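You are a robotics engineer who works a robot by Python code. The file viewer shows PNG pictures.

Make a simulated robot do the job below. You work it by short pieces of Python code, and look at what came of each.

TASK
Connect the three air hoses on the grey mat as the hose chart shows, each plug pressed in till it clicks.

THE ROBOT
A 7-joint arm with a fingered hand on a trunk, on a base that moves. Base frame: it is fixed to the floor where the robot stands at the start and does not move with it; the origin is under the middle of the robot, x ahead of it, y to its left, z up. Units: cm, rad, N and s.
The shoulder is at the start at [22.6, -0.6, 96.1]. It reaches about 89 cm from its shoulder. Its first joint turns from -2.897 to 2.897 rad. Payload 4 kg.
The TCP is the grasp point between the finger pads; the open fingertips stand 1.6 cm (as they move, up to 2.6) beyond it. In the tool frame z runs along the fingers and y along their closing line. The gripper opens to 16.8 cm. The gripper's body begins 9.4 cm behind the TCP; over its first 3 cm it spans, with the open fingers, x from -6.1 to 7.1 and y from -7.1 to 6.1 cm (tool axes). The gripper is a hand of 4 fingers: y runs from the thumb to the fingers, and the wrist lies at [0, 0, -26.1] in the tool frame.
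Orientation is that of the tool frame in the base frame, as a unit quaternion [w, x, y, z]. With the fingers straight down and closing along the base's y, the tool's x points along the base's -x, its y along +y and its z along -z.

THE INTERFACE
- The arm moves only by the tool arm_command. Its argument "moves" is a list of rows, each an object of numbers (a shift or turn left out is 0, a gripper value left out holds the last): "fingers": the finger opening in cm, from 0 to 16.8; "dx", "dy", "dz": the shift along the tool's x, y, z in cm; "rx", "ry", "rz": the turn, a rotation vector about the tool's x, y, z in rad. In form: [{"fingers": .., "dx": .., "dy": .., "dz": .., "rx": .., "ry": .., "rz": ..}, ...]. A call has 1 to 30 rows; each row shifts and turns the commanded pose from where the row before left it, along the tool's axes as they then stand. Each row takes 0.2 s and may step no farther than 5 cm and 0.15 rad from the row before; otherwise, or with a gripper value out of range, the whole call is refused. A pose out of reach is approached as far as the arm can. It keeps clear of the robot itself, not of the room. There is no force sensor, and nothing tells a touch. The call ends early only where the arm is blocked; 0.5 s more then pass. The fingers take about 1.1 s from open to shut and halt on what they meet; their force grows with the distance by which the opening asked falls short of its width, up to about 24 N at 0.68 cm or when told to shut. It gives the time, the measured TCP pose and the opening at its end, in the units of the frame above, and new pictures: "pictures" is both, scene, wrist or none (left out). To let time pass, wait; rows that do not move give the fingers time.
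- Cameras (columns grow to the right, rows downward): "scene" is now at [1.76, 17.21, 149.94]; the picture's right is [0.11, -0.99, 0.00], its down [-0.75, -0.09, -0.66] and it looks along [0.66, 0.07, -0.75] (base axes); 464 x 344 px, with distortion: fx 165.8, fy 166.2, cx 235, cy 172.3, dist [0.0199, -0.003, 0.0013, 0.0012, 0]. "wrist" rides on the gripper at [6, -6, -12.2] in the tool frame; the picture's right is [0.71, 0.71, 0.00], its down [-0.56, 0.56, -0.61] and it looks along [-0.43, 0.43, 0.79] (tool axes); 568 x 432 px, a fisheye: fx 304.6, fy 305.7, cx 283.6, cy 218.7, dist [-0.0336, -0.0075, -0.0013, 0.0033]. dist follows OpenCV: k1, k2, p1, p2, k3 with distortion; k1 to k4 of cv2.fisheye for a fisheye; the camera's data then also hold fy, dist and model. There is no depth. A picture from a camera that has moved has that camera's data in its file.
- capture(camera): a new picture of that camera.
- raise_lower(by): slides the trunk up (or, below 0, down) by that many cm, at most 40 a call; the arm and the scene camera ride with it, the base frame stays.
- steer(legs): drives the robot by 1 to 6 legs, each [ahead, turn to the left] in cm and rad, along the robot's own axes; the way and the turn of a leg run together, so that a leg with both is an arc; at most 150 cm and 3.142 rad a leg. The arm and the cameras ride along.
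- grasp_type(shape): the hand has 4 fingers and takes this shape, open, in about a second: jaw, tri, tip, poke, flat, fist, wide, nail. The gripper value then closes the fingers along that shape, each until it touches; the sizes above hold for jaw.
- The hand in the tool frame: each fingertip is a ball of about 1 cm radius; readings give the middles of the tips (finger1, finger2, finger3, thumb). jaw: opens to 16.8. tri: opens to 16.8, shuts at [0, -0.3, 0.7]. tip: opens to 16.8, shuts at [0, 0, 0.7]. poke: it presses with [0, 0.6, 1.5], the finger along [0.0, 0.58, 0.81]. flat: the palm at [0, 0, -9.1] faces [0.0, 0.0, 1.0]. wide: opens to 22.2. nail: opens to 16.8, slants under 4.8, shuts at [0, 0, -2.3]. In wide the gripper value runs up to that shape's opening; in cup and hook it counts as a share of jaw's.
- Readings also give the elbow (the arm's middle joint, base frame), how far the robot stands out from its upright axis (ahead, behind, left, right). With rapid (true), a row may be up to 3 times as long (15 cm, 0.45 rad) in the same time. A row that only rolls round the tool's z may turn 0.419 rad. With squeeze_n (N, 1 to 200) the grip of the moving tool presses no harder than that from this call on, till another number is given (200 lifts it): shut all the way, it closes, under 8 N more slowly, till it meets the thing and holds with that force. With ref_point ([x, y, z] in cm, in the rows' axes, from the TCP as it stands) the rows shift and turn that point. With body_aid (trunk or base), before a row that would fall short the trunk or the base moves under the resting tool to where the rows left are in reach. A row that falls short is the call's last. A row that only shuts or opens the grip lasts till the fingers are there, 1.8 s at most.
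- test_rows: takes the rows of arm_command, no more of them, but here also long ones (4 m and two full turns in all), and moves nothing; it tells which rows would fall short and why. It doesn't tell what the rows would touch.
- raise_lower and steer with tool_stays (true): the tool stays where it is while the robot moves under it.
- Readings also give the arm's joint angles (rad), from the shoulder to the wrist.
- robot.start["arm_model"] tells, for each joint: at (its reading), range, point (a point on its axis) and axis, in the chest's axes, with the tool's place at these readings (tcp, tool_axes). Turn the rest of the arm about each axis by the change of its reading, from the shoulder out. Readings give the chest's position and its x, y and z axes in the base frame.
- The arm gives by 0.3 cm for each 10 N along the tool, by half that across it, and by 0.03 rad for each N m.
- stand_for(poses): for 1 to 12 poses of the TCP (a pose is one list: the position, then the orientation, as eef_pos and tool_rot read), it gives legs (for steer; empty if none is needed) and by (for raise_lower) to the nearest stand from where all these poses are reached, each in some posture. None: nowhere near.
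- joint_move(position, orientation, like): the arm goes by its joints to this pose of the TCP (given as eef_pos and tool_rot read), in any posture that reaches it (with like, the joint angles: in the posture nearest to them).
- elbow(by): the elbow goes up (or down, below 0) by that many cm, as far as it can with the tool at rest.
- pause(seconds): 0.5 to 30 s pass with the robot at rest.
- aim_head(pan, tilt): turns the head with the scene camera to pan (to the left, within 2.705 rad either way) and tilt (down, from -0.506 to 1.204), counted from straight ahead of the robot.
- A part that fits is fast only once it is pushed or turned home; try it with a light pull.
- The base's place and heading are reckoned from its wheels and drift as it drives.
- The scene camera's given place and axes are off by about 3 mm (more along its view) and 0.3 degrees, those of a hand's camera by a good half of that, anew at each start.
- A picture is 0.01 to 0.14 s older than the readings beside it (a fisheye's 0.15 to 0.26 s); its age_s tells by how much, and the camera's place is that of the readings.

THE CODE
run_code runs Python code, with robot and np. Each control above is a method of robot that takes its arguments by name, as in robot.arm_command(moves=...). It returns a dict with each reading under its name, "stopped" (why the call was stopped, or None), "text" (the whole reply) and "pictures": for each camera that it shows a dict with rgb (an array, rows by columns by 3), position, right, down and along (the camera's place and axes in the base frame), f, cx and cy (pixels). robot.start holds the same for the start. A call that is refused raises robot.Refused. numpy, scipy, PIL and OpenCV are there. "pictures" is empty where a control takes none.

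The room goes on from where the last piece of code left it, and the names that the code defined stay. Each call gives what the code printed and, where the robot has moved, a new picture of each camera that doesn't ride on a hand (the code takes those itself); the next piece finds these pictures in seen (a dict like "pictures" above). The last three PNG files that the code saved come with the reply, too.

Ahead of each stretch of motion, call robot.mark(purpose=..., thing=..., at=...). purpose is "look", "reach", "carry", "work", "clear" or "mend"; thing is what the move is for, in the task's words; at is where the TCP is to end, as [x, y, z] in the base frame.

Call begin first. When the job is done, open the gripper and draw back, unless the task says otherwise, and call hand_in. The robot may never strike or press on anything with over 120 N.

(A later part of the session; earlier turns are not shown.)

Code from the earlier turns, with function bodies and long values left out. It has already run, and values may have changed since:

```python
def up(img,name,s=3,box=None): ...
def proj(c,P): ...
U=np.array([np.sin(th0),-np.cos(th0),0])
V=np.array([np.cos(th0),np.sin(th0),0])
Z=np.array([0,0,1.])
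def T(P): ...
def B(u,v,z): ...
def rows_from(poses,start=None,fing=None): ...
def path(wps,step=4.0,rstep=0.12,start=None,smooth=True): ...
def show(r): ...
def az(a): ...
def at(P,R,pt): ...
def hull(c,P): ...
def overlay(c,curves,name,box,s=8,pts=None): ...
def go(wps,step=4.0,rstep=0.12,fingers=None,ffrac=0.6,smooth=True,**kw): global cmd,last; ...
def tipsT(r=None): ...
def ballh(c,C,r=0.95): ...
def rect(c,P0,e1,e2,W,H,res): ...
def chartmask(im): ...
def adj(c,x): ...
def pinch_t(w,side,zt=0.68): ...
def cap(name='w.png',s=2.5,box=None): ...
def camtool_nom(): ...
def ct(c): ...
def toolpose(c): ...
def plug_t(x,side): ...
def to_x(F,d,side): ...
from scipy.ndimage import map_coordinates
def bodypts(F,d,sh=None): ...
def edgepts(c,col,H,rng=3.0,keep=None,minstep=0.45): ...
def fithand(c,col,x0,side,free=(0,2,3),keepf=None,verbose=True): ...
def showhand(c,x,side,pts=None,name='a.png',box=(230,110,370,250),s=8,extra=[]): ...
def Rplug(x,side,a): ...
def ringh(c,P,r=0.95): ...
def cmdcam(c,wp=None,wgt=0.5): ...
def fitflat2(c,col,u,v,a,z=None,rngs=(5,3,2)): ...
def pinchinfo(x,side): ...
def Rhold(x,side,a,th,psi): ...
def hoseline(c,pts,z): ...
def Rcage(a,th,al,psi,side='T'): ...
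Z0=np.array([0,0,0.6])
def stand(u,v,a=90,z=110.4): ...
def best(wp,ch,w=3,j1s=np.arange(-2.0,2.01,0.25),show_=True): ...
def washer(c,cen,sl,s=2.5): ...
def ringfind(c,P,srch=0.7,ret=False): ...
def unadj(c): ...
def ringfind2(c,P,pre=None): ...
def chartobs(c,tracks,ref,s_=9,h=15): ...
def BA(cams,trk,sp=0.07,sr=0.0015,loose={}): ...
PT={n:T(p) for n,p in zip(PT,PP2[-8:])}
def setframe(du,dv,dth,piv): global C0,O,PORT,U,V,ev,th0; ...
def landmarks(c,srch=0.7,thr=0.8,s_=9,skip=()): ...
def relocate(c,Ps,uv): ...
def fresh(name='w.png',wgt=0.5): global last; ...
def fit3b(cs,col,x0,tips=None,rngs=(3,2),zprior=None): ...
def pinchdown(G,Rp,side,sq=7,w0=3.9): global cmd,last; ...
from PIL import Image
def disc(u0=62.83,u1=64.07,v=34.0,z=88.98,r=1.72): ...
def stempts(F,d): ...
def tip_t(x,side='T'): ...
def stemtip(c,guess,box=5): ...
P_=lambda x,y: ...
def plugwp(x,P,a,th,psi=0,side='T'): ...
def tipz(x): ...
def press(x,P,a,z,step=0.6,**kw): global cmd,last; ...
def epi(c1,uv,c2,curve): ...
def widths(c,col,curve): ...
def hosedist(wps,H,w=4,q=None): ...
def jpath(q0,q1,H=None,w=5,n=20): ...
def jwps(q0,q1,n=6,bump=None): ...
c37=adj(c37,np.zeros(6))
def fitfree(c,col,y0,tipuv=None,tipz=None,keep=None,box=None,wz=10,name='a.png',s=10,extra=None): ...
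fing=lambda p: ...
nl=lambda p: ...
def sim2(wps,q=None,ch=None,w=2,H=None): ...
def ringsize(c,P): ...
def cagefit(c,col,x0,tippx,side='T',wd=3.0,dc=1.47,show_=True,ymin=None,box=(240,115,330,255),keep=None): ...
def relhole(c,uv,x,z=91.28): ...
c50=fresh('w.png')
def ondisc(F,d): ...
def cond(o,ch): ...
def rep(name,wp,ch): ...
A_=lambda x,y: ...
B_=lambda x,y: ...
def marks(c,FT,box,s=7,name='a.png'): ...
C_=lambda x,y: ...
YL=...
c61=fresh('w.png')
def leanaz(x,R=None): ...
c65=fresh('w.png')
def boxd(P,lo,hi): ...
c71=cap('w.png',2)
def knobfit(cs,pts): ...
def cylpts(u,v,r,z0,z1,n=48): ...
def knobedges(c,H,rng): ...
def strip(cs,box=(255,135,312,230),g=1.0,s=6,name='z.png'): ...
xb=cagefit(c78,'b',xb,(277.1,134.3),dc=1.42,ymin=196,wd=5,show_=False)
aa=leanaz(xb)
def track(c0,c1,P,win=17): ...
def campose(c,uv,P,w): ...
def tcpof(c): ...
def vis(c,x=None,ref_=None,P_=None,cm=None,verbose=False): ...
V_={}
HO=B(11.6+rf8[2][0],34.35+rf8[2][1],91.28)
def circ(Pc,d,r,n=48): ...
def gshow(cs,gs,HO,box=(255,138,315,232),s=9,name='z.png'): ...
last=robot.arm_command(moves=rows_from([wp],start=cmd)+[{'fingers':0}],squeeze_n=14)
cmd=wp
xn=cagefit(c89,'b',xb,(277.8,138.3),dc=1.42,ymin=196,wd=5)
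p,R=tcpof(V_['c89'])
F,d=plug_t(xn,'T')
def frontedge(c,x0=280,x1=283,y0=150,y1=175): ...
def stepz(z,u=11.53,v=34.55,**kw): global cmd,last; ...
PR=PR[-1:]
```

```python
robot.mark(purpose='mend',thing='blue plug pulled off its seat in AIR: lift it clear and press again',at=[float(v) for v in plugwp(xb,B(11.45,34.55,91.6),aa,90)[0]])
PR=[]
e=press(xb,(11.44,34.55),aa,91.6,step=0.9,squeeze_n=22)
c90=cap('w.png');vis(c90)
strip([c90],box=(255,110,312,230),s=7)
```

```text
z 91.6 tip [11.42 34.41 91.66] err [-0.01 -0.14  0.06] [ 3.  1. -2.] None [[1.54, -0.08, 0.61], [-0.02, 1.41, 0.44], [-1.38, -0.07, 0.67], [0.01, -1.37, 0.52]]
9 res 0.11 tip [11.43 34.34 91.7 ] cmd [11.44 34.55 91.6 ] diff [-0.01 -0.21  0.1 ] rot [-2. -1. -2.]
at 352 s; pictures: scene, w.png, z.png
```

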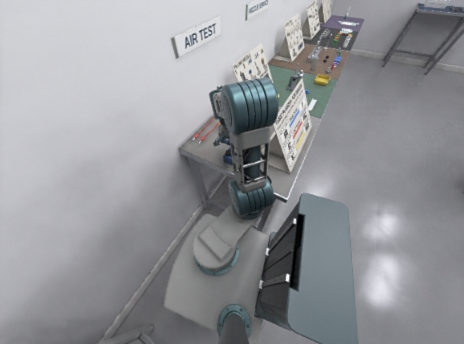

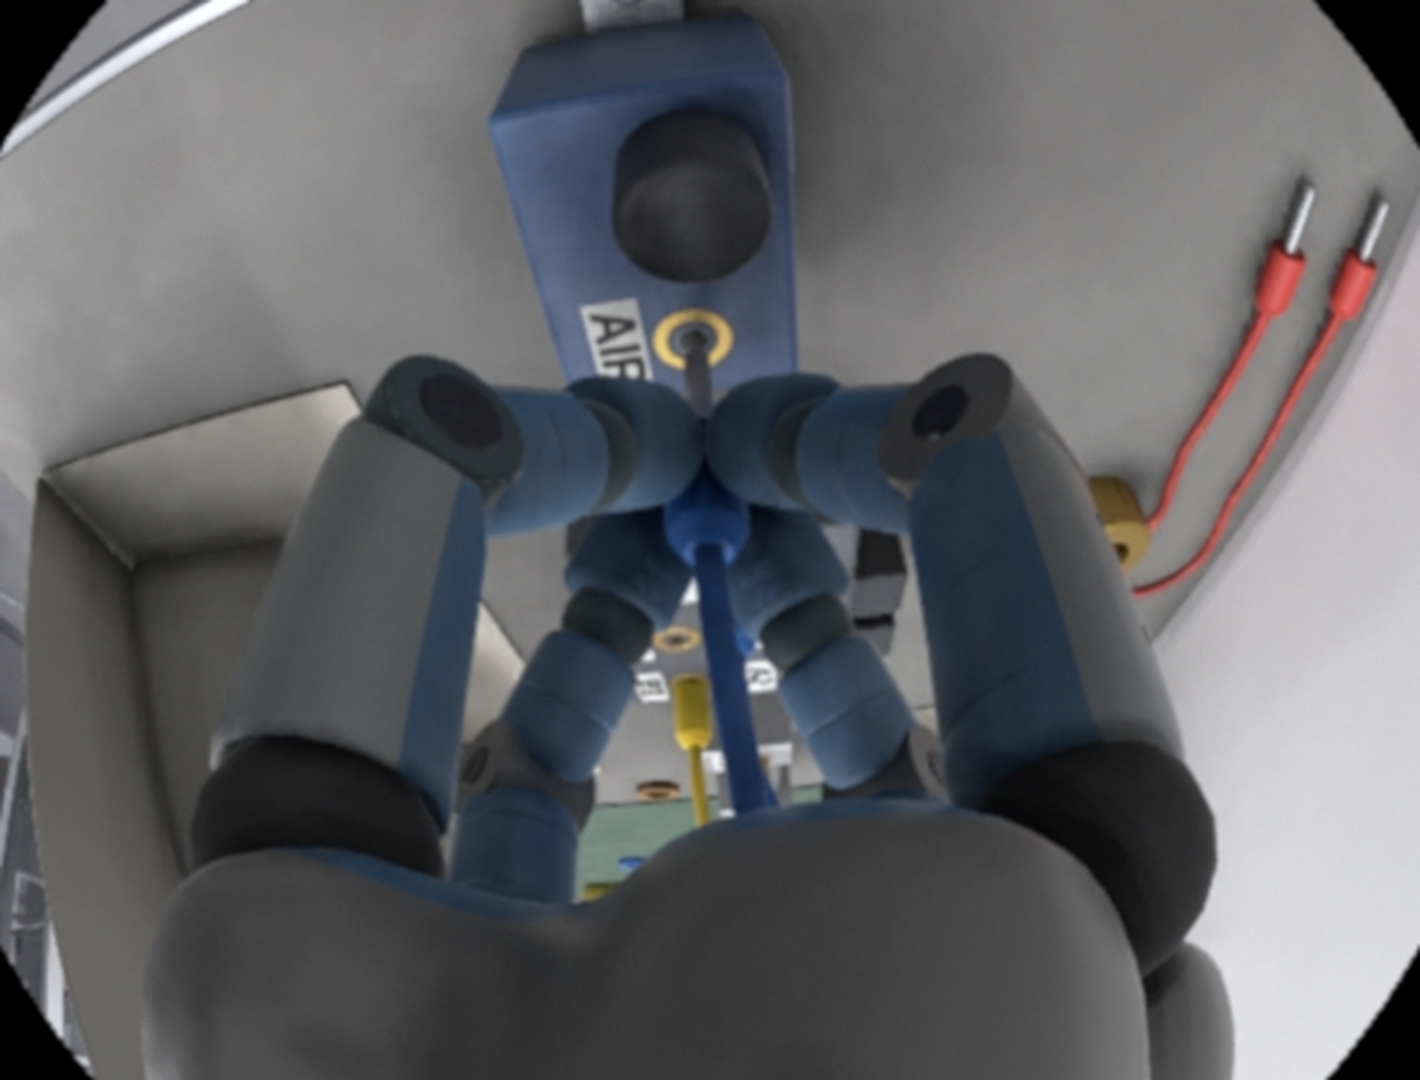

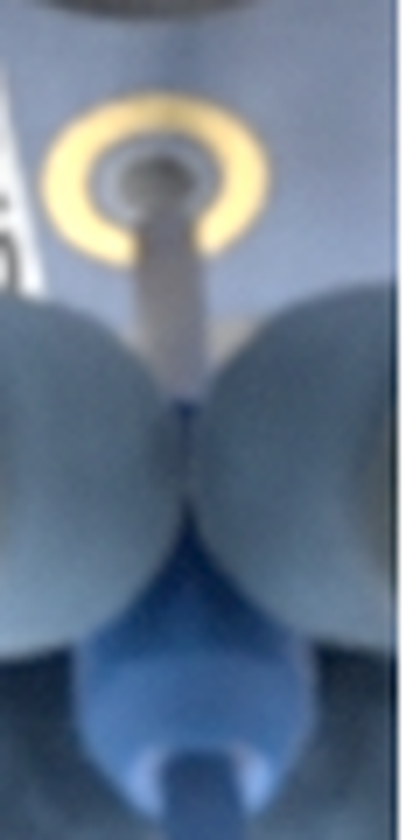

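```python
robot.mark(purpose='work',thing='press the blue plug into regulator AIR and check with a light pull',at=[float(v) for v in plugwp(xb,B(11.45,34.55,88.4),aa,90)[0]])
ps_=path([plugwp(xb,B(11.40,34.55,90.6),aa,90),plugwp(xb,B(11.5,34.55,88.5),aa,90),plugwp(xb,B(11.6,34.55,87.15),aa,90)],0.6,0.05,start=cmd)
last=robot.arm_command(moves=rows_from(ps_,start=cmd),squeeze_n=24);cmd=ps_[-1];cmd=plugwp(xb,B(11.6,34.55,87.15),aa,90)
PR.append((87.15,vis(cap('w.png'))))
stepz(88.6,11.42)
strip([c for z,c in PR],box=(266,140,298,228),s=9)
```

```text
13 res 0.10 tip [11.43 34.36 88.32] cmd [11.6  34.55 87.15] diff [-0.17 -0.19  1.17] rot [-1. -5. -2.]
13 res 0.10 tip [11.39 34.33 88.39] cmd [11.42 34.55 88.6 ] diff [-0.03 -0.22 -0.21] rot [ 3.  2. -1.]
at 355 s; pictures: scene, w.png, z.png
```

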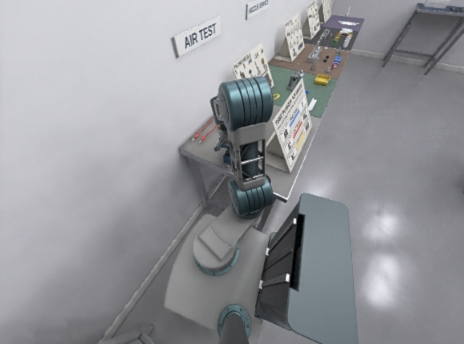

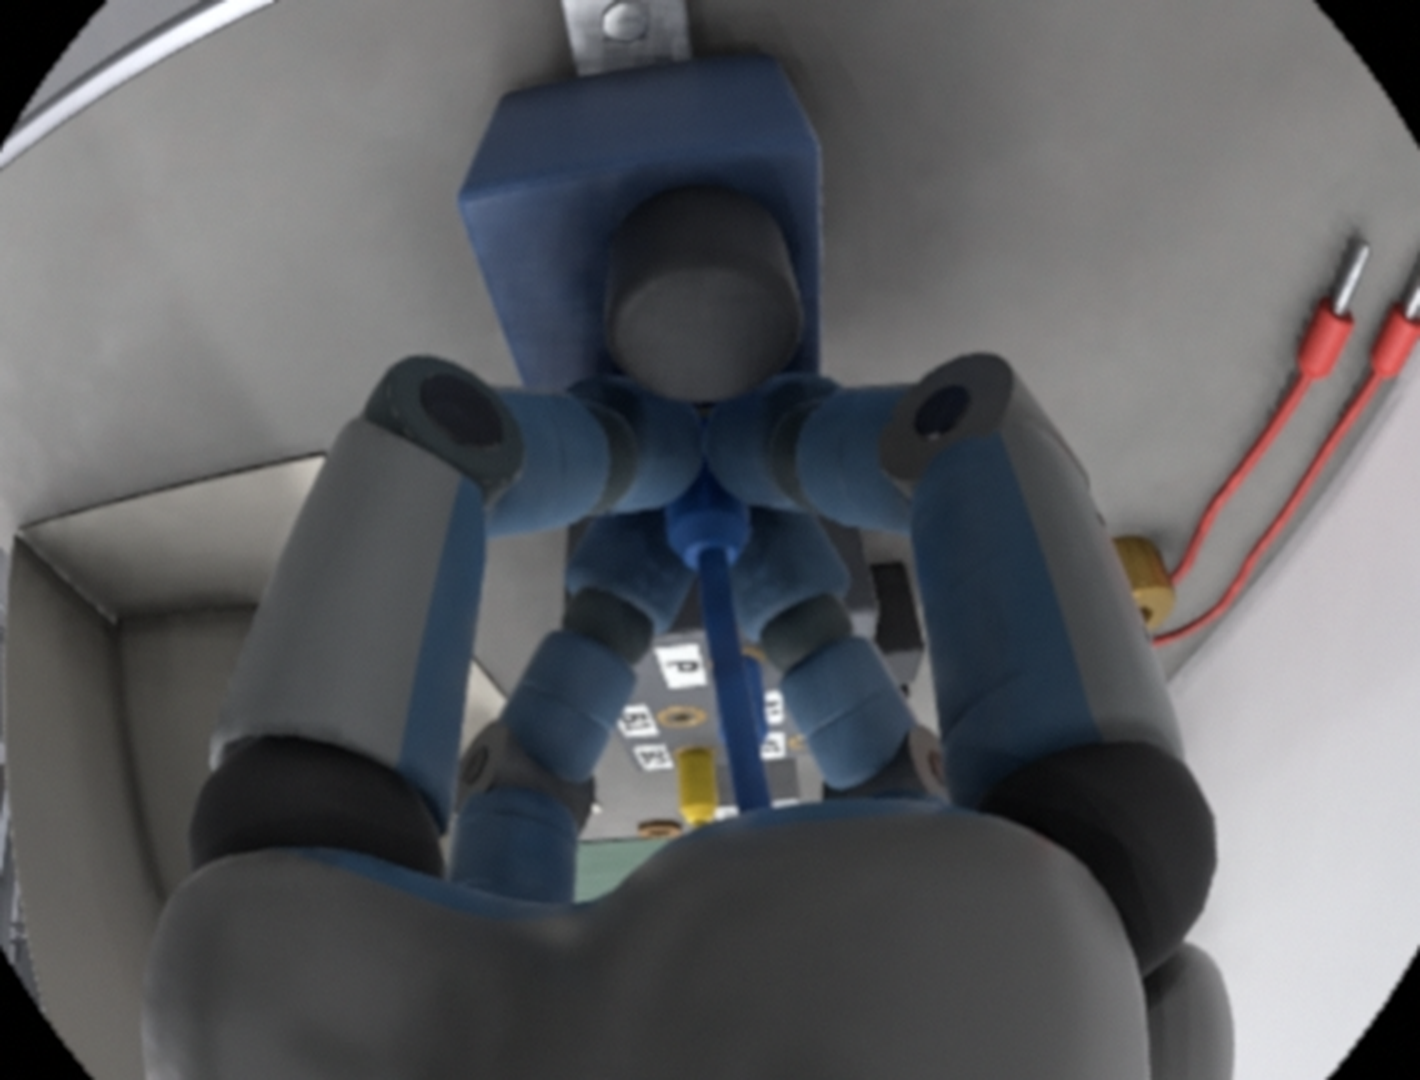

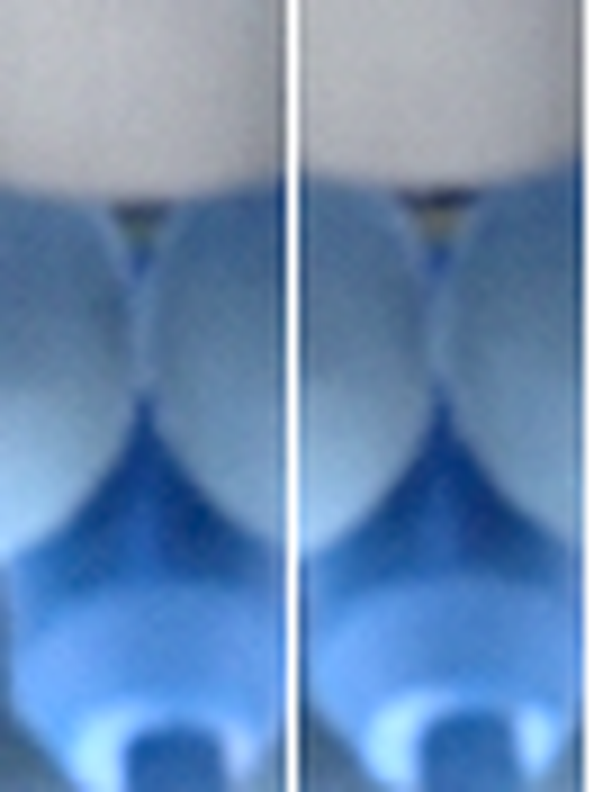

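```python
wp=plugwp(xb,B(11.45,34.55,88.35),aa,90)
robot.mark(purpose='clear',thing='blue plug in regulator AIR',at=[float(v) for v in wp[0]+5*Z])
last=robot.arm_command(moves=rows_from([wp],start=cmd)+[{'fingers':4.4}],squeeze_n=200);cmd=wp
show(last);print(last['fingertips'])
c91=cap('w.png');V_['c91']=vis(c91)
gshow([V_['c91']],[0.0],HO)
```

```text
t 356.7 stopped None tcp [58.39 79.89 93.55] T [11.36 34.45 93.55] w 4.3 q [1.963, -1.065, 0.161, 2.194, 0.248, 0.534, 0.026] elbowT [-12.63  17.63 135.9 ] trunk [-58.8, 0.2]
[[3.09, -0.02, 0.64], [0.03, 3.63, 0.82], [-3.65, 0.03, 0.8], [0.05, -2.55, 0.47]]
11 res 0.11 tip [11.41 34.37 88.62] cmd [11.45 34.55 88.35] diff [-0.04 -0.18  0.27] rot [-1. -3. -3.]
at 357 s; pictures: scene, w.png, z.png
```

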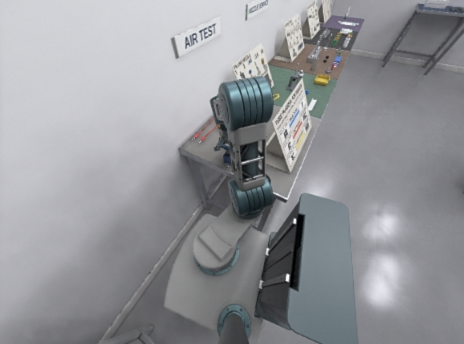

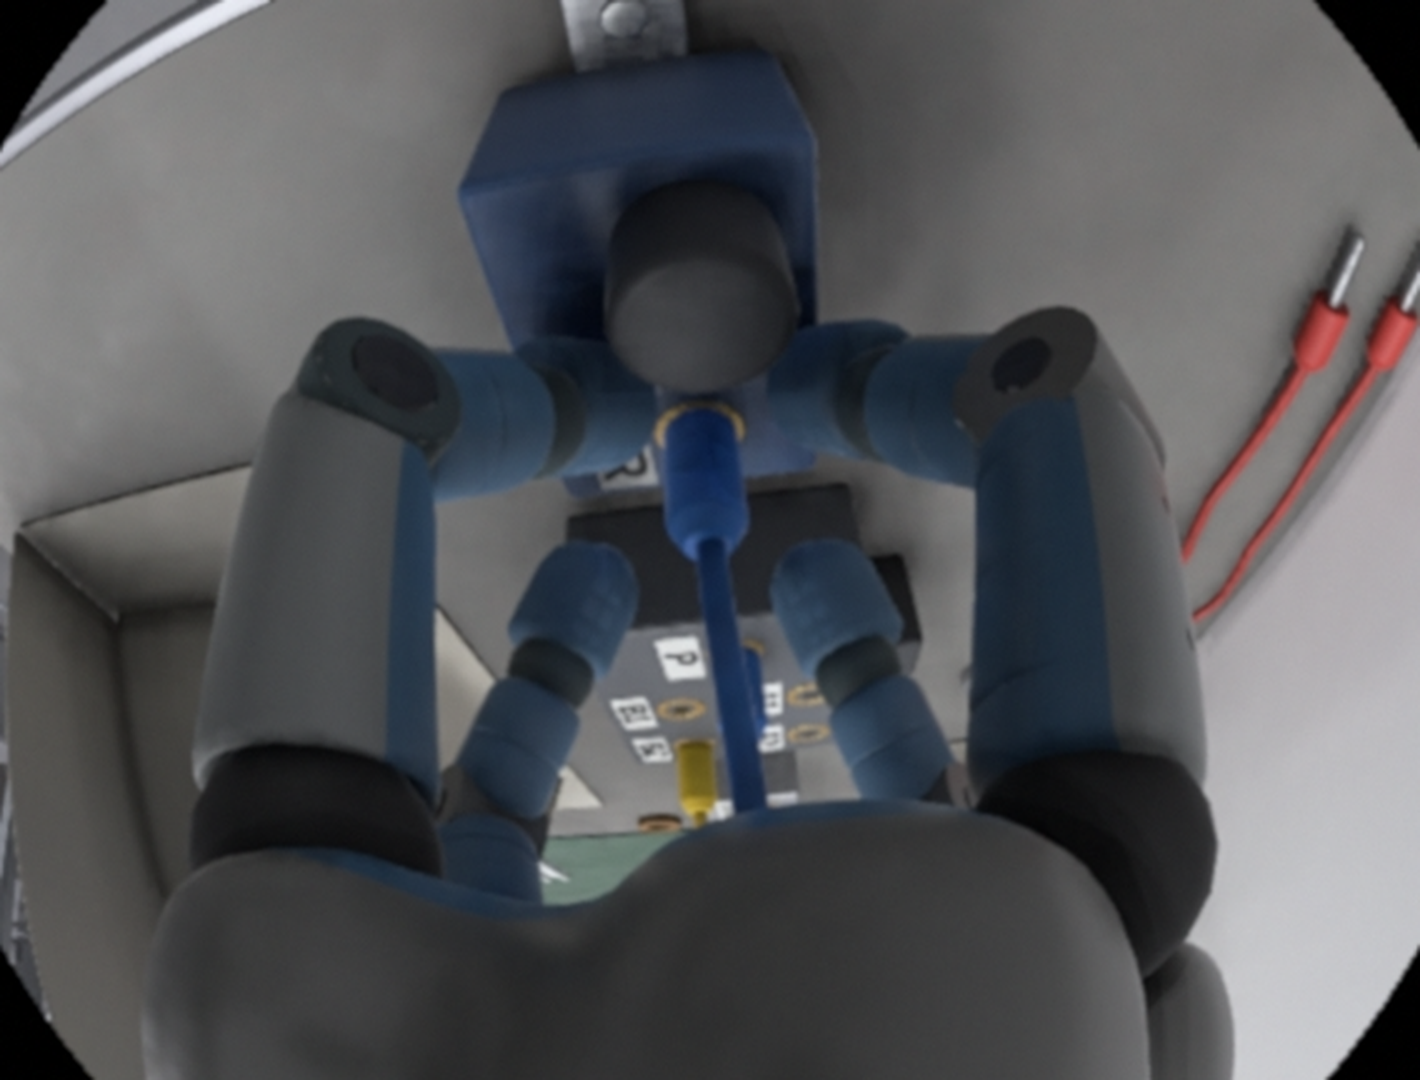

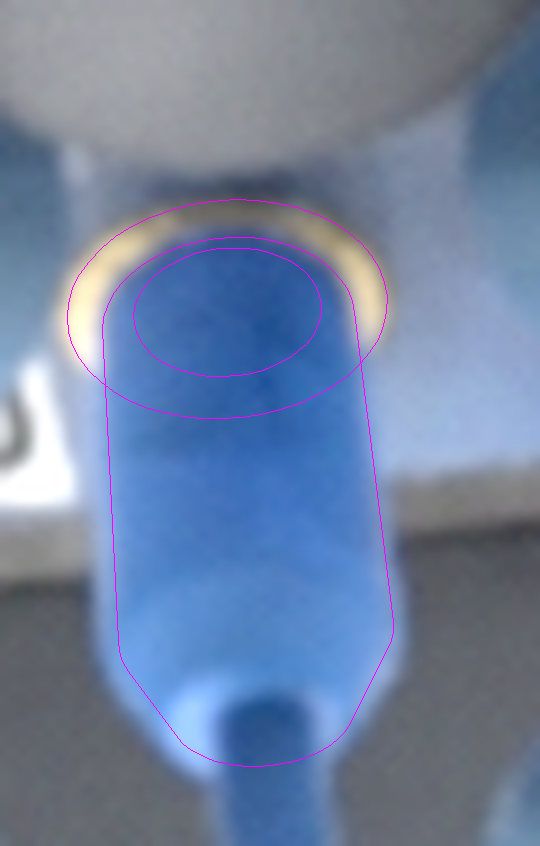

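```python
def zoomport(c,name,g=0,s=12,w=22,h=(22,55),draw=True,Pp=None):
    Pp=B(PT[name][0],PT[name][1],91.28) if Pp is None else Pp;m=proj(c,Pp);box=(int(m[0]-w),int(m[1]-h[0]),int(m[0]+w),int(m[1]+h[1]))
    cc=dict(c);a=c['rgb'].astype(float);cc['rgb']=(255*np.clip(a/np.percentile(a[max(box[1],0):box[3],max(box[0],0):box[2]],99.5),0,1)**0.8).astype(np.uint8)
    return np.array(overlay(cc,[hull(c,bodypts(Pp+g*Z,-Z)),proj(c,circ(Pp,Z,0.97))] if draw else [],'tmp.jpg',box,s))
Image.fromarray(np.concatenate([np.array(Image.fromarray(c['rgb']).resize((852,648),Image.LANCZOS)) for c in (c37,c50)],1)).save('z1.png')
Image.fromarray(np.concatenate([np.array(Image.fromarray(c['rgb']).resize((852,648),Image.LANCZOS)) for c in (c65,c61)],1)).save('z2.png')
Image.fromarray(np.concatenate([zoomport(V_['c91'],'B2',draw=False,h=(15,45)),zoomport(V_['c91'],'P',draw=False,h=(15,45)),zoomport(V_['c89'],'B2',draw=False,h=(15,45))],1)).save('z3.png')
```

```text
at 357 s; pictures: z1.png, z2.png, z3.png
```

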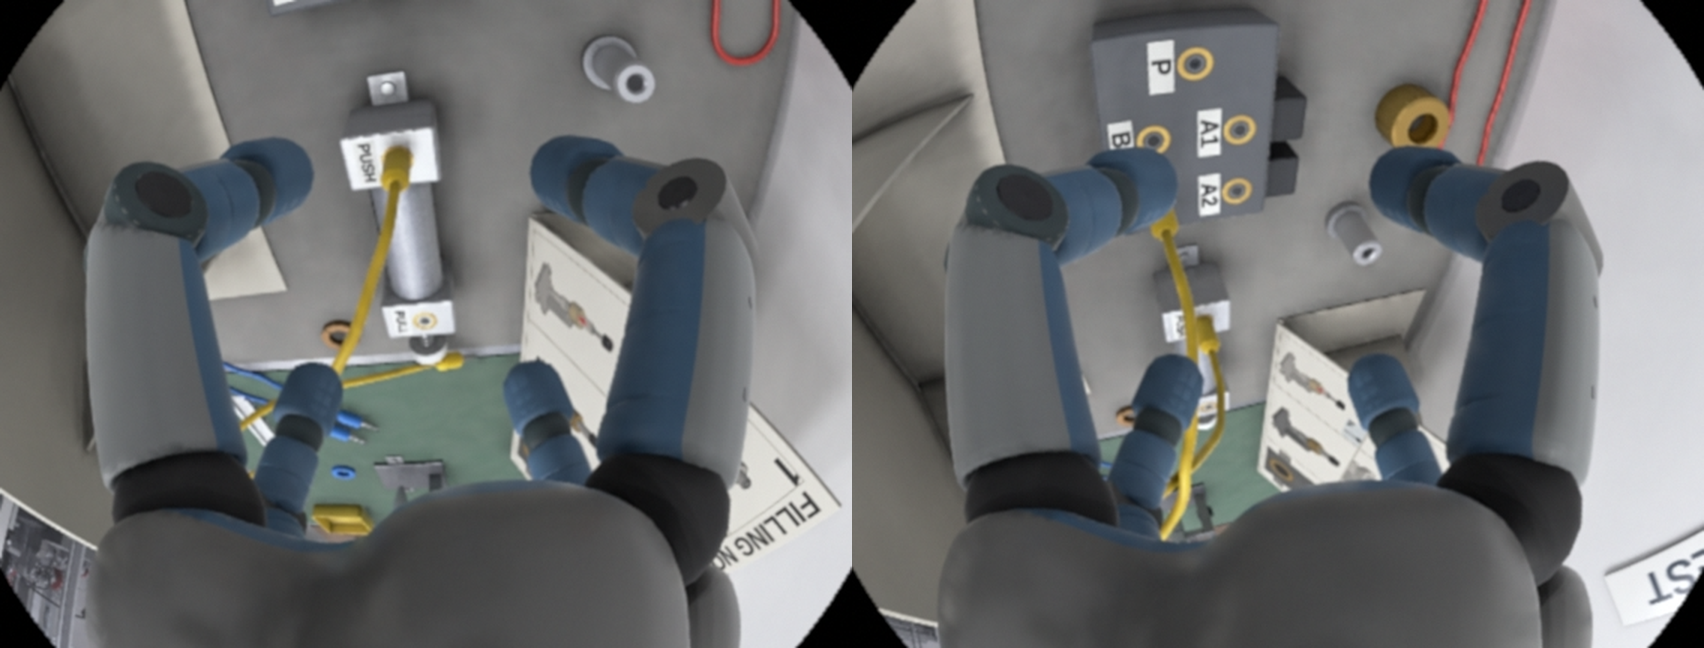

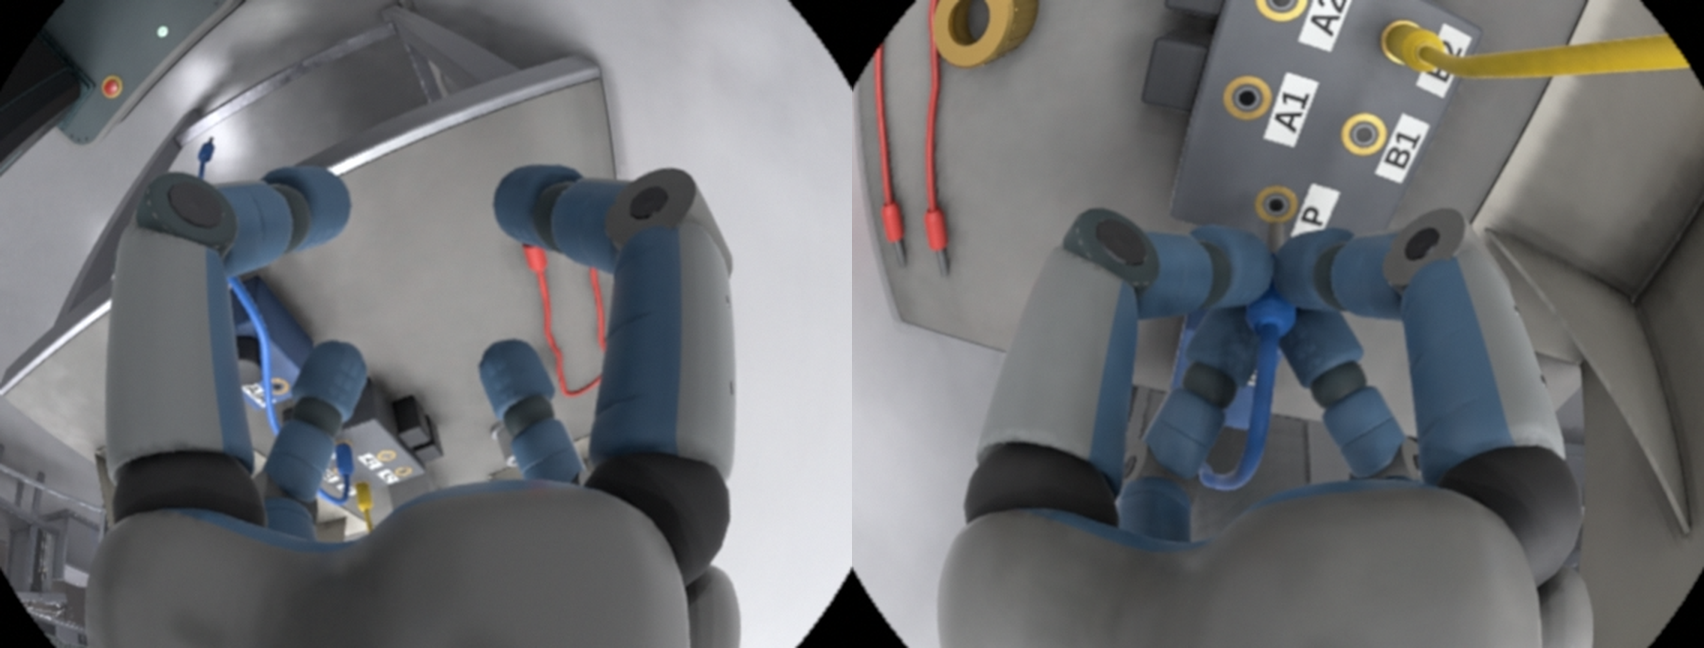

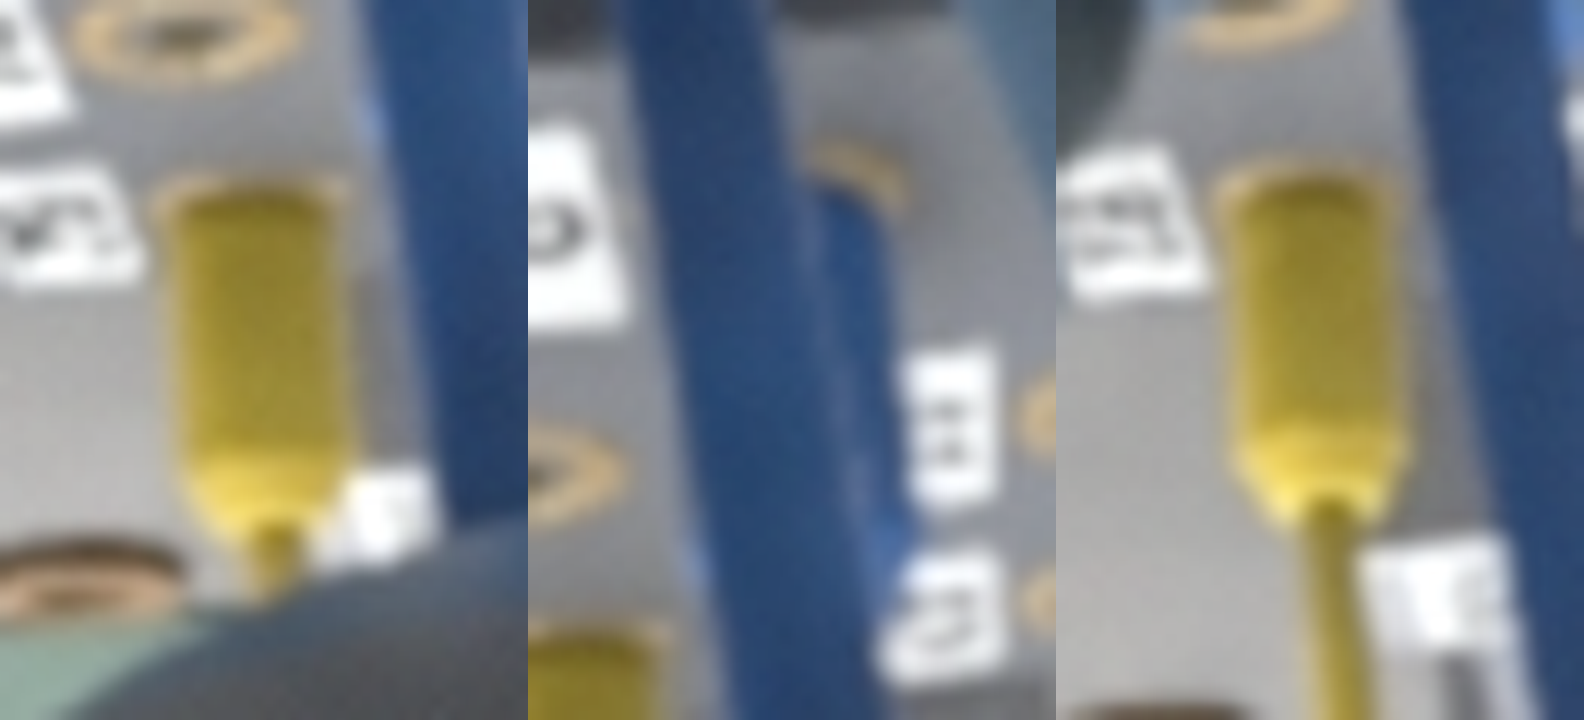

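```python
R0=cmd[1];p0=cmd[0]
al=72
wps=[(p0+3.0*Z,R0),(p0+5.0*Z-3*U+0.3*V,R0),at(B(4.5,37.5,100),Rcage(172,90,al,0),Z0),at(B(6,44.5,100.5),Rcage(150,90,al,0),Z0)]
q=sim2(wps,w=6,H=[YL])
for a_ in (110,125,140,155):
    print('lean',a_)
    sim2([at(B(22.35,34.53,96)+8*az(a_)+2*Z,Rcage(a_,90,al,0),Z0),at(B(22.35,34.53,93),Rcage(a_,90,al,0),Z0)],q=q,w=4.5,H=[YL,[(11.65,34.45,91.3),(11.65,34.45,102)]])
```

```text
[11.4 34.5 96.4] q [ 1.96 -1.06  0.1   2.16  0.27  0.63 -0.  ] err 0.00 marg 0.39 sv 12.2 dq 0.05 [(0.1, 'reg', 'dist'), (6.4, 'valve', 'dist'), (7.0, 'table', 'dist')]
[ 8.4 34.8 98.4] q [ 1.93 -1.13 -0.01  2.21  0.31  0.7   0.05] err 0.00 marg 0.35 sv 12.2 dq 0.06 [(2.0, 'reg', 'dist'), (9.1, 'valve', 'dist'), (9.3, 'table', 'dist')]
[  4.3  37.5 100.6] q [ 1.79 -1.21 -0.06  2.18  0.48  0.87  0.13] err 0.02 marg 0.35 sv 12.1 dq 0.06 [(3.4, 'reg', 'dist'), (10.8, 'table', 'dist'), (11.6, 'chart1', 'prox')]
[  5.8  44.6 101.1] q [ 1.59 -1.03  0.21  1.85  0.65  1.04  0.37] err 0.01 marg 0.41 sv 9.1 dq 0.05 [(6.8, 'reg', 'dist'), (10.9, 'wall', 'J6'), (12.8, 'table', 'dist')]
lean 110
[19.6 42.2 98.6] q [ 1.35 -0.41  0.73  1.15  1.04  1.24  0.25] err 0.01 marg 0.43 sv 2.3 dq 0.09 [(3.3, 'hose', 'dist'), (6.9, 'valve', 'dist'), (7.6, 'reg', 'dist')]
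[22.3 34.7 93.6] q [ 1.68 -0.64  0.7   1.37  0.67  1.09  0.55] err 0.02 marg 0.49 sv 2.8 dq 0.09 [(0.7, 'valve', 'dist'), (2.8, 'hose', 'prox'), (3.8, 'reg', 'dist')]
lean 125
[17.7 41.2 98.6] q [ 1.56 -0.69  0.55  1.45  0.76  1.12  0.37] err 0.01 marg 0.71 sv 5.8 dq 0.06 [(2.4, 'hose', 'dist'), (6.7, 'valve', 'dist'), (6.9, 'reg', 'dist')]
[22.2 34.7 93.6] q [ 1.71 -0.68  0.62  1.51  0.57  0.97  0.41] err 0.02 marg 0.74 sv 6.1 dq 0.04 [(0.7, 'valve', 'dist'), (2.7, 'hose', 'prox'), (3.4, 'reg', 'dist')]
lean 140
[16.1 39.8 98.6] q [ 1.67 -0.82  0.41  1.66  0.61  1.    0.29] err 0.02 marg 0.73 sv 8.4 dq 0.04 [(1.4, 'hose', 'dist'), (5.0, 'reg', 'dist'), (7.1, 'valve', 'dist')]
[22.2 34.6 93.6] q [ 1.77 -0.74  0.55  1.62  0.49  0.86  0.24] err 0.01 marg 0.87 sv 8.6 dq 0.03 [(0.7, 'valve', 'dist'), (0.9, 'hose', 'prox'), (3.2, 'reg', 'dist')]
lean 155
[14.9 38.  98.6] q [ 1.77 -0.92  0.29  1.83  0.5   0.89  0.15] err 0.01 marg 0.71 sv 9.3 dq 0.04 [(0.7, 'hose', 'dist'), (3.8, 'reg', 'dist'), (7.6, 'valve', 'dist')]
[22.2 34.6 93.6] q [ 1.83 -0.79  0.5   1.7   0.4   0.77  0.05] err 0.01 marg 0.74 sv 10.1 dq 0.04 [(-1.4, 'hose', 'prox'), (0.7, 'valve', 'dist'), (3.1, 'reg', 'dist')]
at 357 s; pictures: none, as the robot has not moved
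```

```python
wps[-1]=at(B(8,45,100),Rcage(140,90,al,0),Z0)
robot.mark(purpose='clear',thing='blue plug in regulator AIR',at=[float(v) for v in wps[-1][0]])
q=sim2(wps,w=6,H=[YL])
last=robot.arm_command(moves=rows_from(path(wps[:1],1.5,0.05,start=cmd),start=cmd));cmd=wps[0]
go(wps[1:],step=2.5,rstep=0.1,fingers=6.0,ffrac=0.3)
c92=fresh('w.png')
s63=robot.capture(camera='scene')['pictures']['scene'];up(s63['rgb'],'s.png',6,(150,50,330,200))
```

```text
[11.4 34.5 96.4] q [ 1.96 -1.06  0.1   2.16  0.27  0.63 -0.  ] err 0.00 marg 0.39 sv 12.2 dq 0.05 [(0.1, 'reg', 'dist'), (6.4, 'valve', 'dist'), (7.0, 'table', 'dist')]
[ 8.4 34.8 98.4] q [ 1.93 -1.13 -0.01  2.21  0.31  0.7   0.05] err 0.00 marg 0.35 sv 12.2 dq 0.06 [(2.0, 'reg', 'dist'), (9.1, 'valve', 'dist'), (9.3, 'table', 'dist')]
[  4.3  37.5 100.6] q [ 1.79 -1.21 -0.06  2.18  0.48  0.87  0.13] err 0.02 marg 0.35 sv 12.1 dq 0.06 [(3.4, 'reg', 'dist'), (10.8, 'table', 'dist'), (11.6, 'chart1', 'prox')]
[  7.9  45.1 100.6] q [ 1.55 -0.94  0.31  1.73  0.69  1.09  0.44] err 0.01 marg 0.40 sv 7.9 dq 0.05 [(6.5, 'reg', 'dist'), (9.1, 'wall', 'J6'), (12.6, 'valve', 'dist')]
t 361.4 stopped None tcp [ 66.65  87.42 100.5 ] T [  7.76  45.04 100.5 ] w 5.85 q [1.56, -0.953, 0.309, 1.731, 0.698, 1.089, 0.443] elbowT [-13.44  29.12 134.29] trunk [-58.8, 0.2]
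  errT [-0.1  -0.08 -0.07] [-3. -3. -6.] tips [[3.89, -0.06, 0.74], [-0.02, 3.93, 0.7], [-3.92, 0.04, 0.7], [-0.02, -3.92, 0.71]]
at 362 s; pictures: scene, w.png, s.png
```

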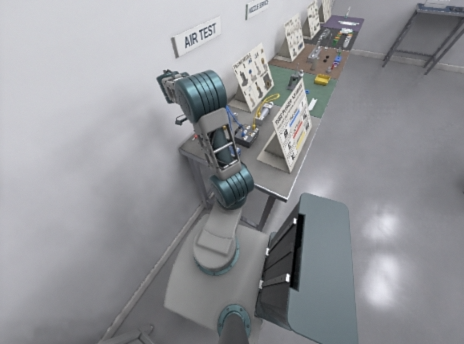

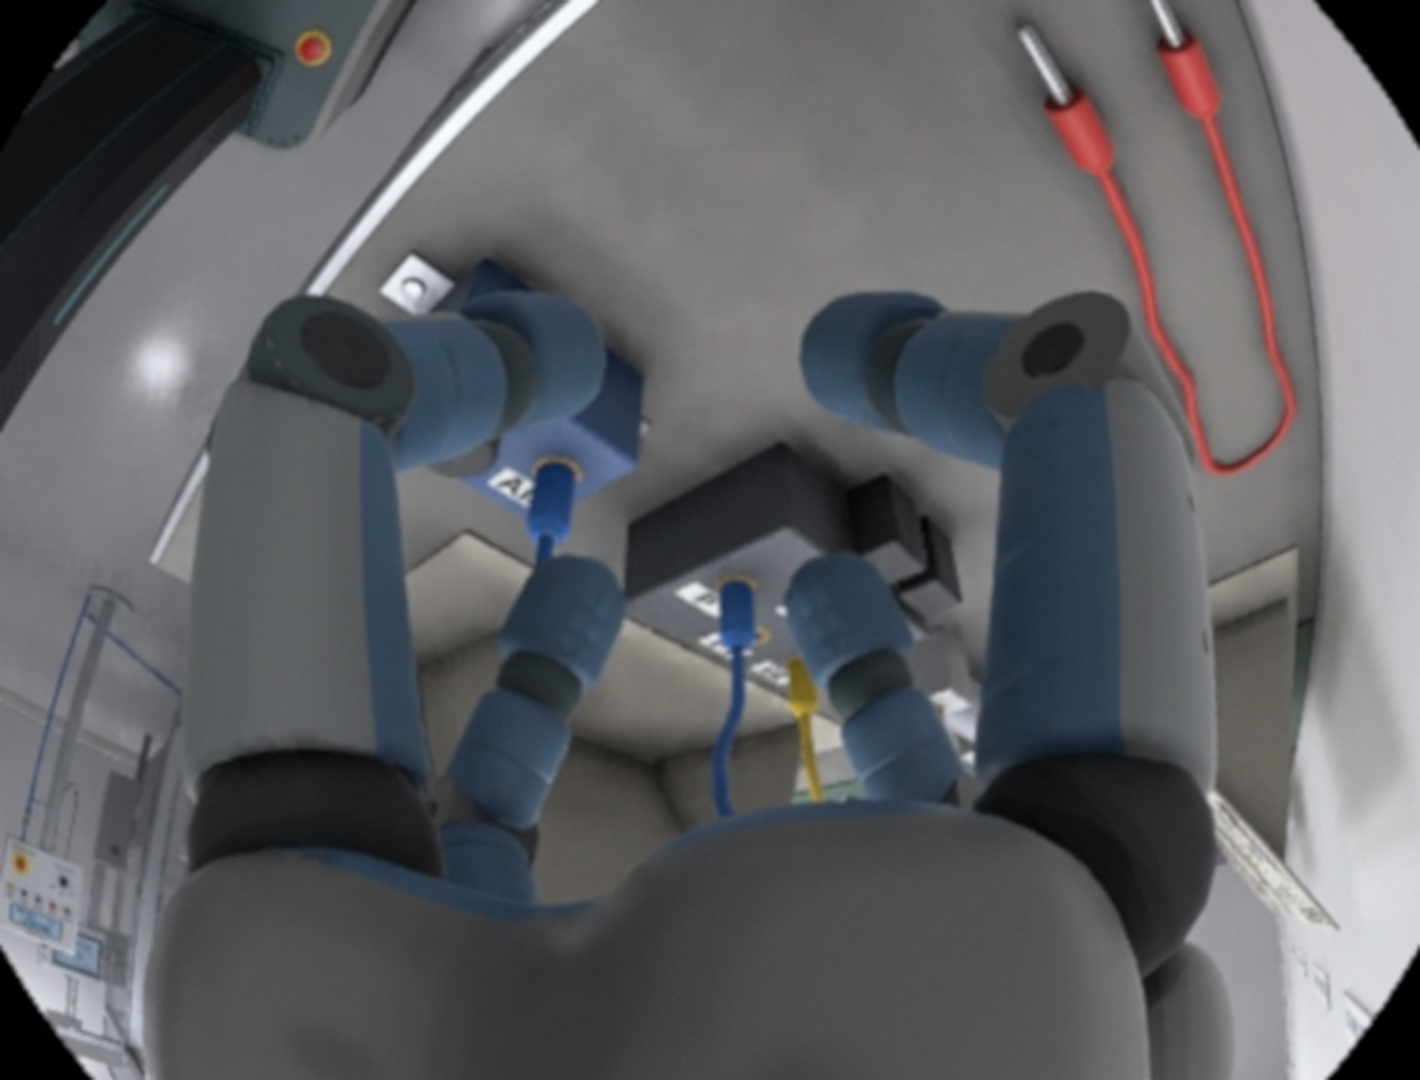

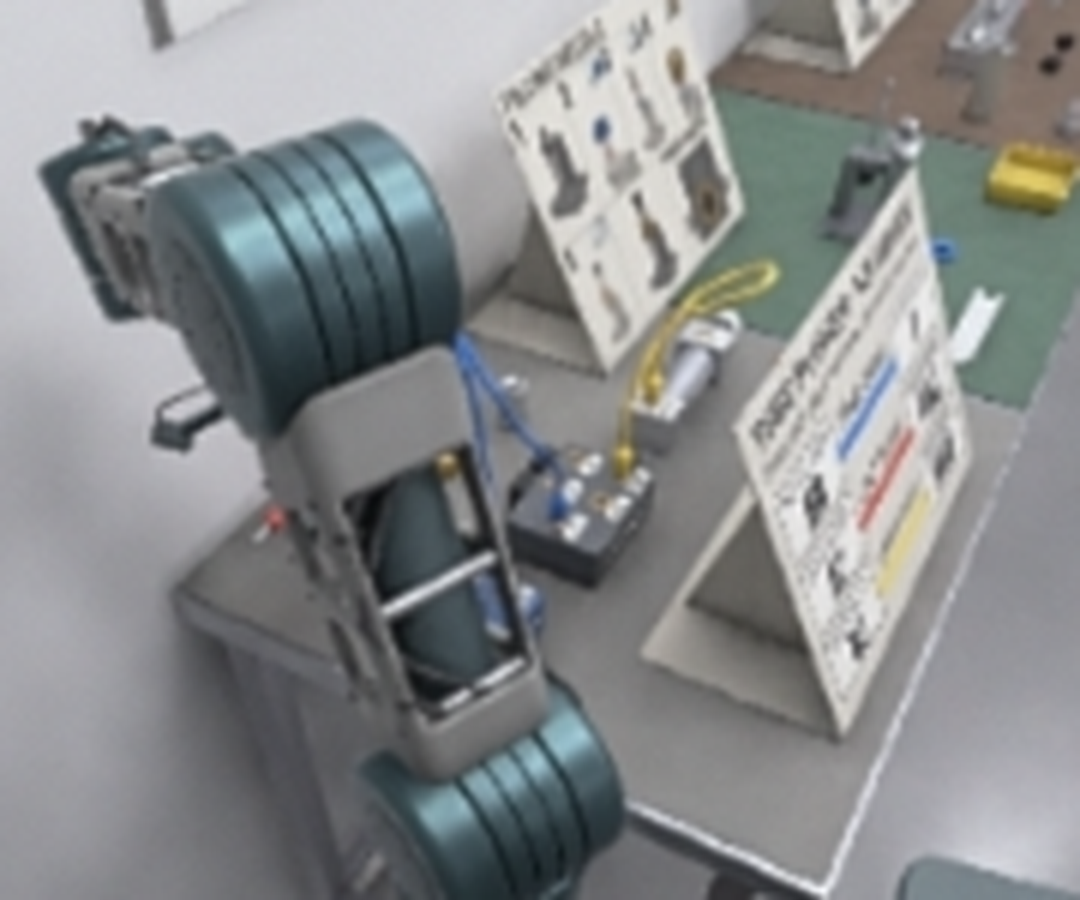

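```python
def ringfit(c,P0,up_only=True):
    "fit the centre of a ring that is partly hidden, by its outer edge on the camera's side"
    im=c['rgb'].astype(float);g=(im[...,0]+im[...,1])/2-im[...,2];dcam=c['position']-P0;a0=np.arctan2(dcam@V,dcam@U)
    def f(x):
        an=a0+np.linspace(-1.7,1.7,60);e=np.cos(an)[:,None]*U+np.sin(an)[:,None]*V;Pc=P0+x[0]*U+x[1]*V
        a=proj(c,Pc+0.89*e);b=proj(c,Pc+1.12*e)
        return -(map_coordinates(g,[a[:,1],a[:,0]],order=1)-map_coordinates(g,[b[:,1],b[:,0]],order=1)).mean()
    xs=np.arange(-0.6,0.61,0.02);b=min(((x,y) for x in xs for y in xs),key=f);return P0+b[0]*U+b[1]*V
PA=ringfit(c92,B(11.65,34.45,91.28));PP=ringfit(c92,B(22.35,34.53,91.28));print(T(PA),T(PP))
Image.fromarray(np.concatenate([zoomport(c92,'AIR',0,Pp=PA,w=18,h=(14,40),s=14),zoomport(c92,'P',0,Pp=PP,w=18,h=(14,40),s=14),zoomport(c92,'P',0,Pp=PP,w=18,h=(14,40),s=14,draw=False)],1)).save('z3.png')
```

```text
[11.79 34.39 91.28] [22.51 34.47 91.28]
at 362 s; pictures: z3.png
```

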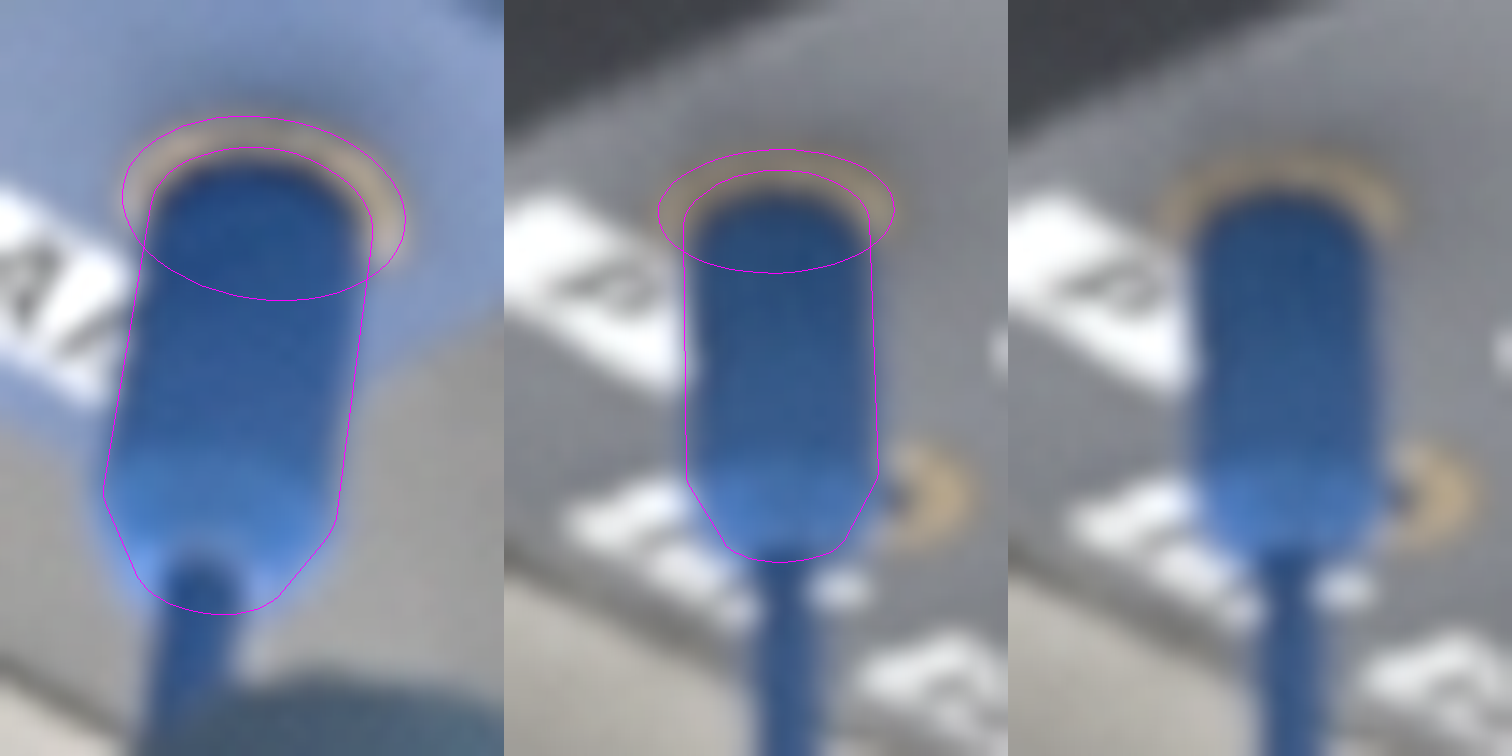

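```python
def axprof(c,Pp,zs,rad):
    dc=c['position']-Pp;dc[2]=0;dc/=np.linalg.norm(dc);sd=np.cross(Z,dc);o=[]
    for a_ in np.linspace(-0.25,0.25,5):
        uv=proj(c,Pp+rad*(np.cos(a_)*dc+np.sin(a_)*sd)+zs[:,None]*Z);o.append([map_coordinates(c['rgb'][...,k].astype(float),[uv[:,1],uv[:,0]],order=3) for k in range(3)])
    return np.mean(o,0).T
def edges_z(c,Pp):
    zs=np.arange(-0.7,3.8,0.02);out=[]
    a=axprof(c,Pp,zs,0.70);f=a[:,2]/(a[:,0]+a[:,1]+10);lum=a[:,0]
    for nm,sig,lo,hi,sg in (('front(R)',lum,-0.4,0.6,-1),('front(hue)',f,-0.4,0.6,1),('cone',a[:,2],2.0,2.8,1)):
        gr=sg*np.gradient(sig);m=(zs>lo)&(zs<hi);w=np.maximum(gr*m-0.5*(gr*m).max(),0);out.append((nm,round(float(w@zs/w.sum()),2)))
    a=axprof(c,Pp,zs,0.27);gr=-np.gradient(a[:,2]);m=(zs>2.6)&(zs<3.5);w=np.maximum(gr*m-0.5*(gr*m).max(),0);out.append(('root',round(float(w@zs/w.sum()),2)))
    return out
print(edges_z(c92,PA));print(edges_z(c92,PP));print(edges_z(V_['c91'],HO))
for nm,c in (('c71',c71),('c65',c65),('c91',V_['c91'])):
    Pq=ringfit(c,B(22.35,34.53,91.28));print(nm,T(Pq),edges_z(c,Pq))
```

```text
[('front(R)', 0.13), ('front(hue)', 0.23), ('cone', 2.52), ('root', 3.06)]
[('front(R)', 0.21), ('front(hue)', 0.34), ('cone', 2.66), ('root', 3.21)]
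[('front(R)', -0.0), ('front(hue)', 0.02), ('cone', 2.47), ('root', 3.01)]
c71 [22.03 34.19 91.28] [('front(R)', 0.39), ('front(hue)', 0.5), ('cone', 2.71), ('root', 3.38)]
c65 [22.05 34.63 91.28] [('front(R)', 0.29), ('front(hue)', 0.43), ('cone', 2.49), ('root', 3.29)]
c91 [22.57 35.13 91.28] [('front(R)', 0.45), ('front(hue)', 0.46), ('cone', 2.35), ('root', 3.1)]
at 362 s; pictures: none, as the robot has not moved
```

```python
ap=130;alp=74
Pp=np.array([22.42,34.52])
Rp_=Rcage(ap,90,alp,0)
wps=[at(B(Pp[0],Pp[1],96.0)+9*az(ap+3),Rp_,Z0),at(B(Pp[0],Pp[1],94.3)+3*az(ap),Rp_,Z0)]
robot.mark(purpose='mend',thing='blue plug in valve P that stands 1 mm proud',at=[float(v) for v in at(B(Pp[0],Pp[1],93.1),Rp_,Z0)[0]])
q=sim2(wps+[at(B(Pp[0],Pp[1],93.1),Rp_,Z0)],w=5,H=[YL,[(11.65,34.45,91.3),(11.65,34.45,99)]])
go(wps,step=2.5,rstep=0.1,fingers=5.0)
c93=fresh('w.png')
s64=robot.capture(camera='scene')['pictures']['scene'];up(s64['rgb'],'s.png',6,(150,50,330,200))
```

```text
[16.2 41.2 96.6] q [ 1.64 -0.78  0.5   1.57  0.58  1.05  0.47] err 0.01 marg 0.78 sv 7.8 dq 0.04 [(2.6, 'hose', 'dist'), (5.3, 'reg', 'dist'), (5.5, 'valve', 'dist')]
[20.4 36.9 94.9] q [ 1.71 -0.72  0.56  1.54  0.53  1.    0.39] err 0.01 marg 0.89 sv 7.8 dq 0.02 [(2.1, 'valve', 'dist'), (2.5, 'hose', 'prox'), (3.0, 'reg', 'dist')]
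[22.3 34.6 93.7] q [ 1.75 -0.69  0.59  1.53  0.5   0.96  0.36] err 0.00 marg 0.95 sv 8.2 dq 0.02 [(0.9, 'valve', 'dist'), (2.1, 'hose', 'prox'), (3.1, 'reg', 'dist')]
t 364.0 stopped None tcp [64.1  72.55 94.93] T [20.37 36.74 94.93] w 5.03 q [1.737, -0.747, 0.564, 1.534, 0.538, 1.0, 0.389] elbowT [ -5.4   27.41 130.7 ] trunk [-58.8, 0.2]
  errT [-0.02 -0.2   0.05] [-0.  4.  2.] tips [[3.46, -0.02, 0.72], [0.06, 3.42, 0.61], [-3.38, 0.01, 0.62], [0.04, -3.37, 0.66]]
at 365 s; pictures: scene, w.png, s.png
```

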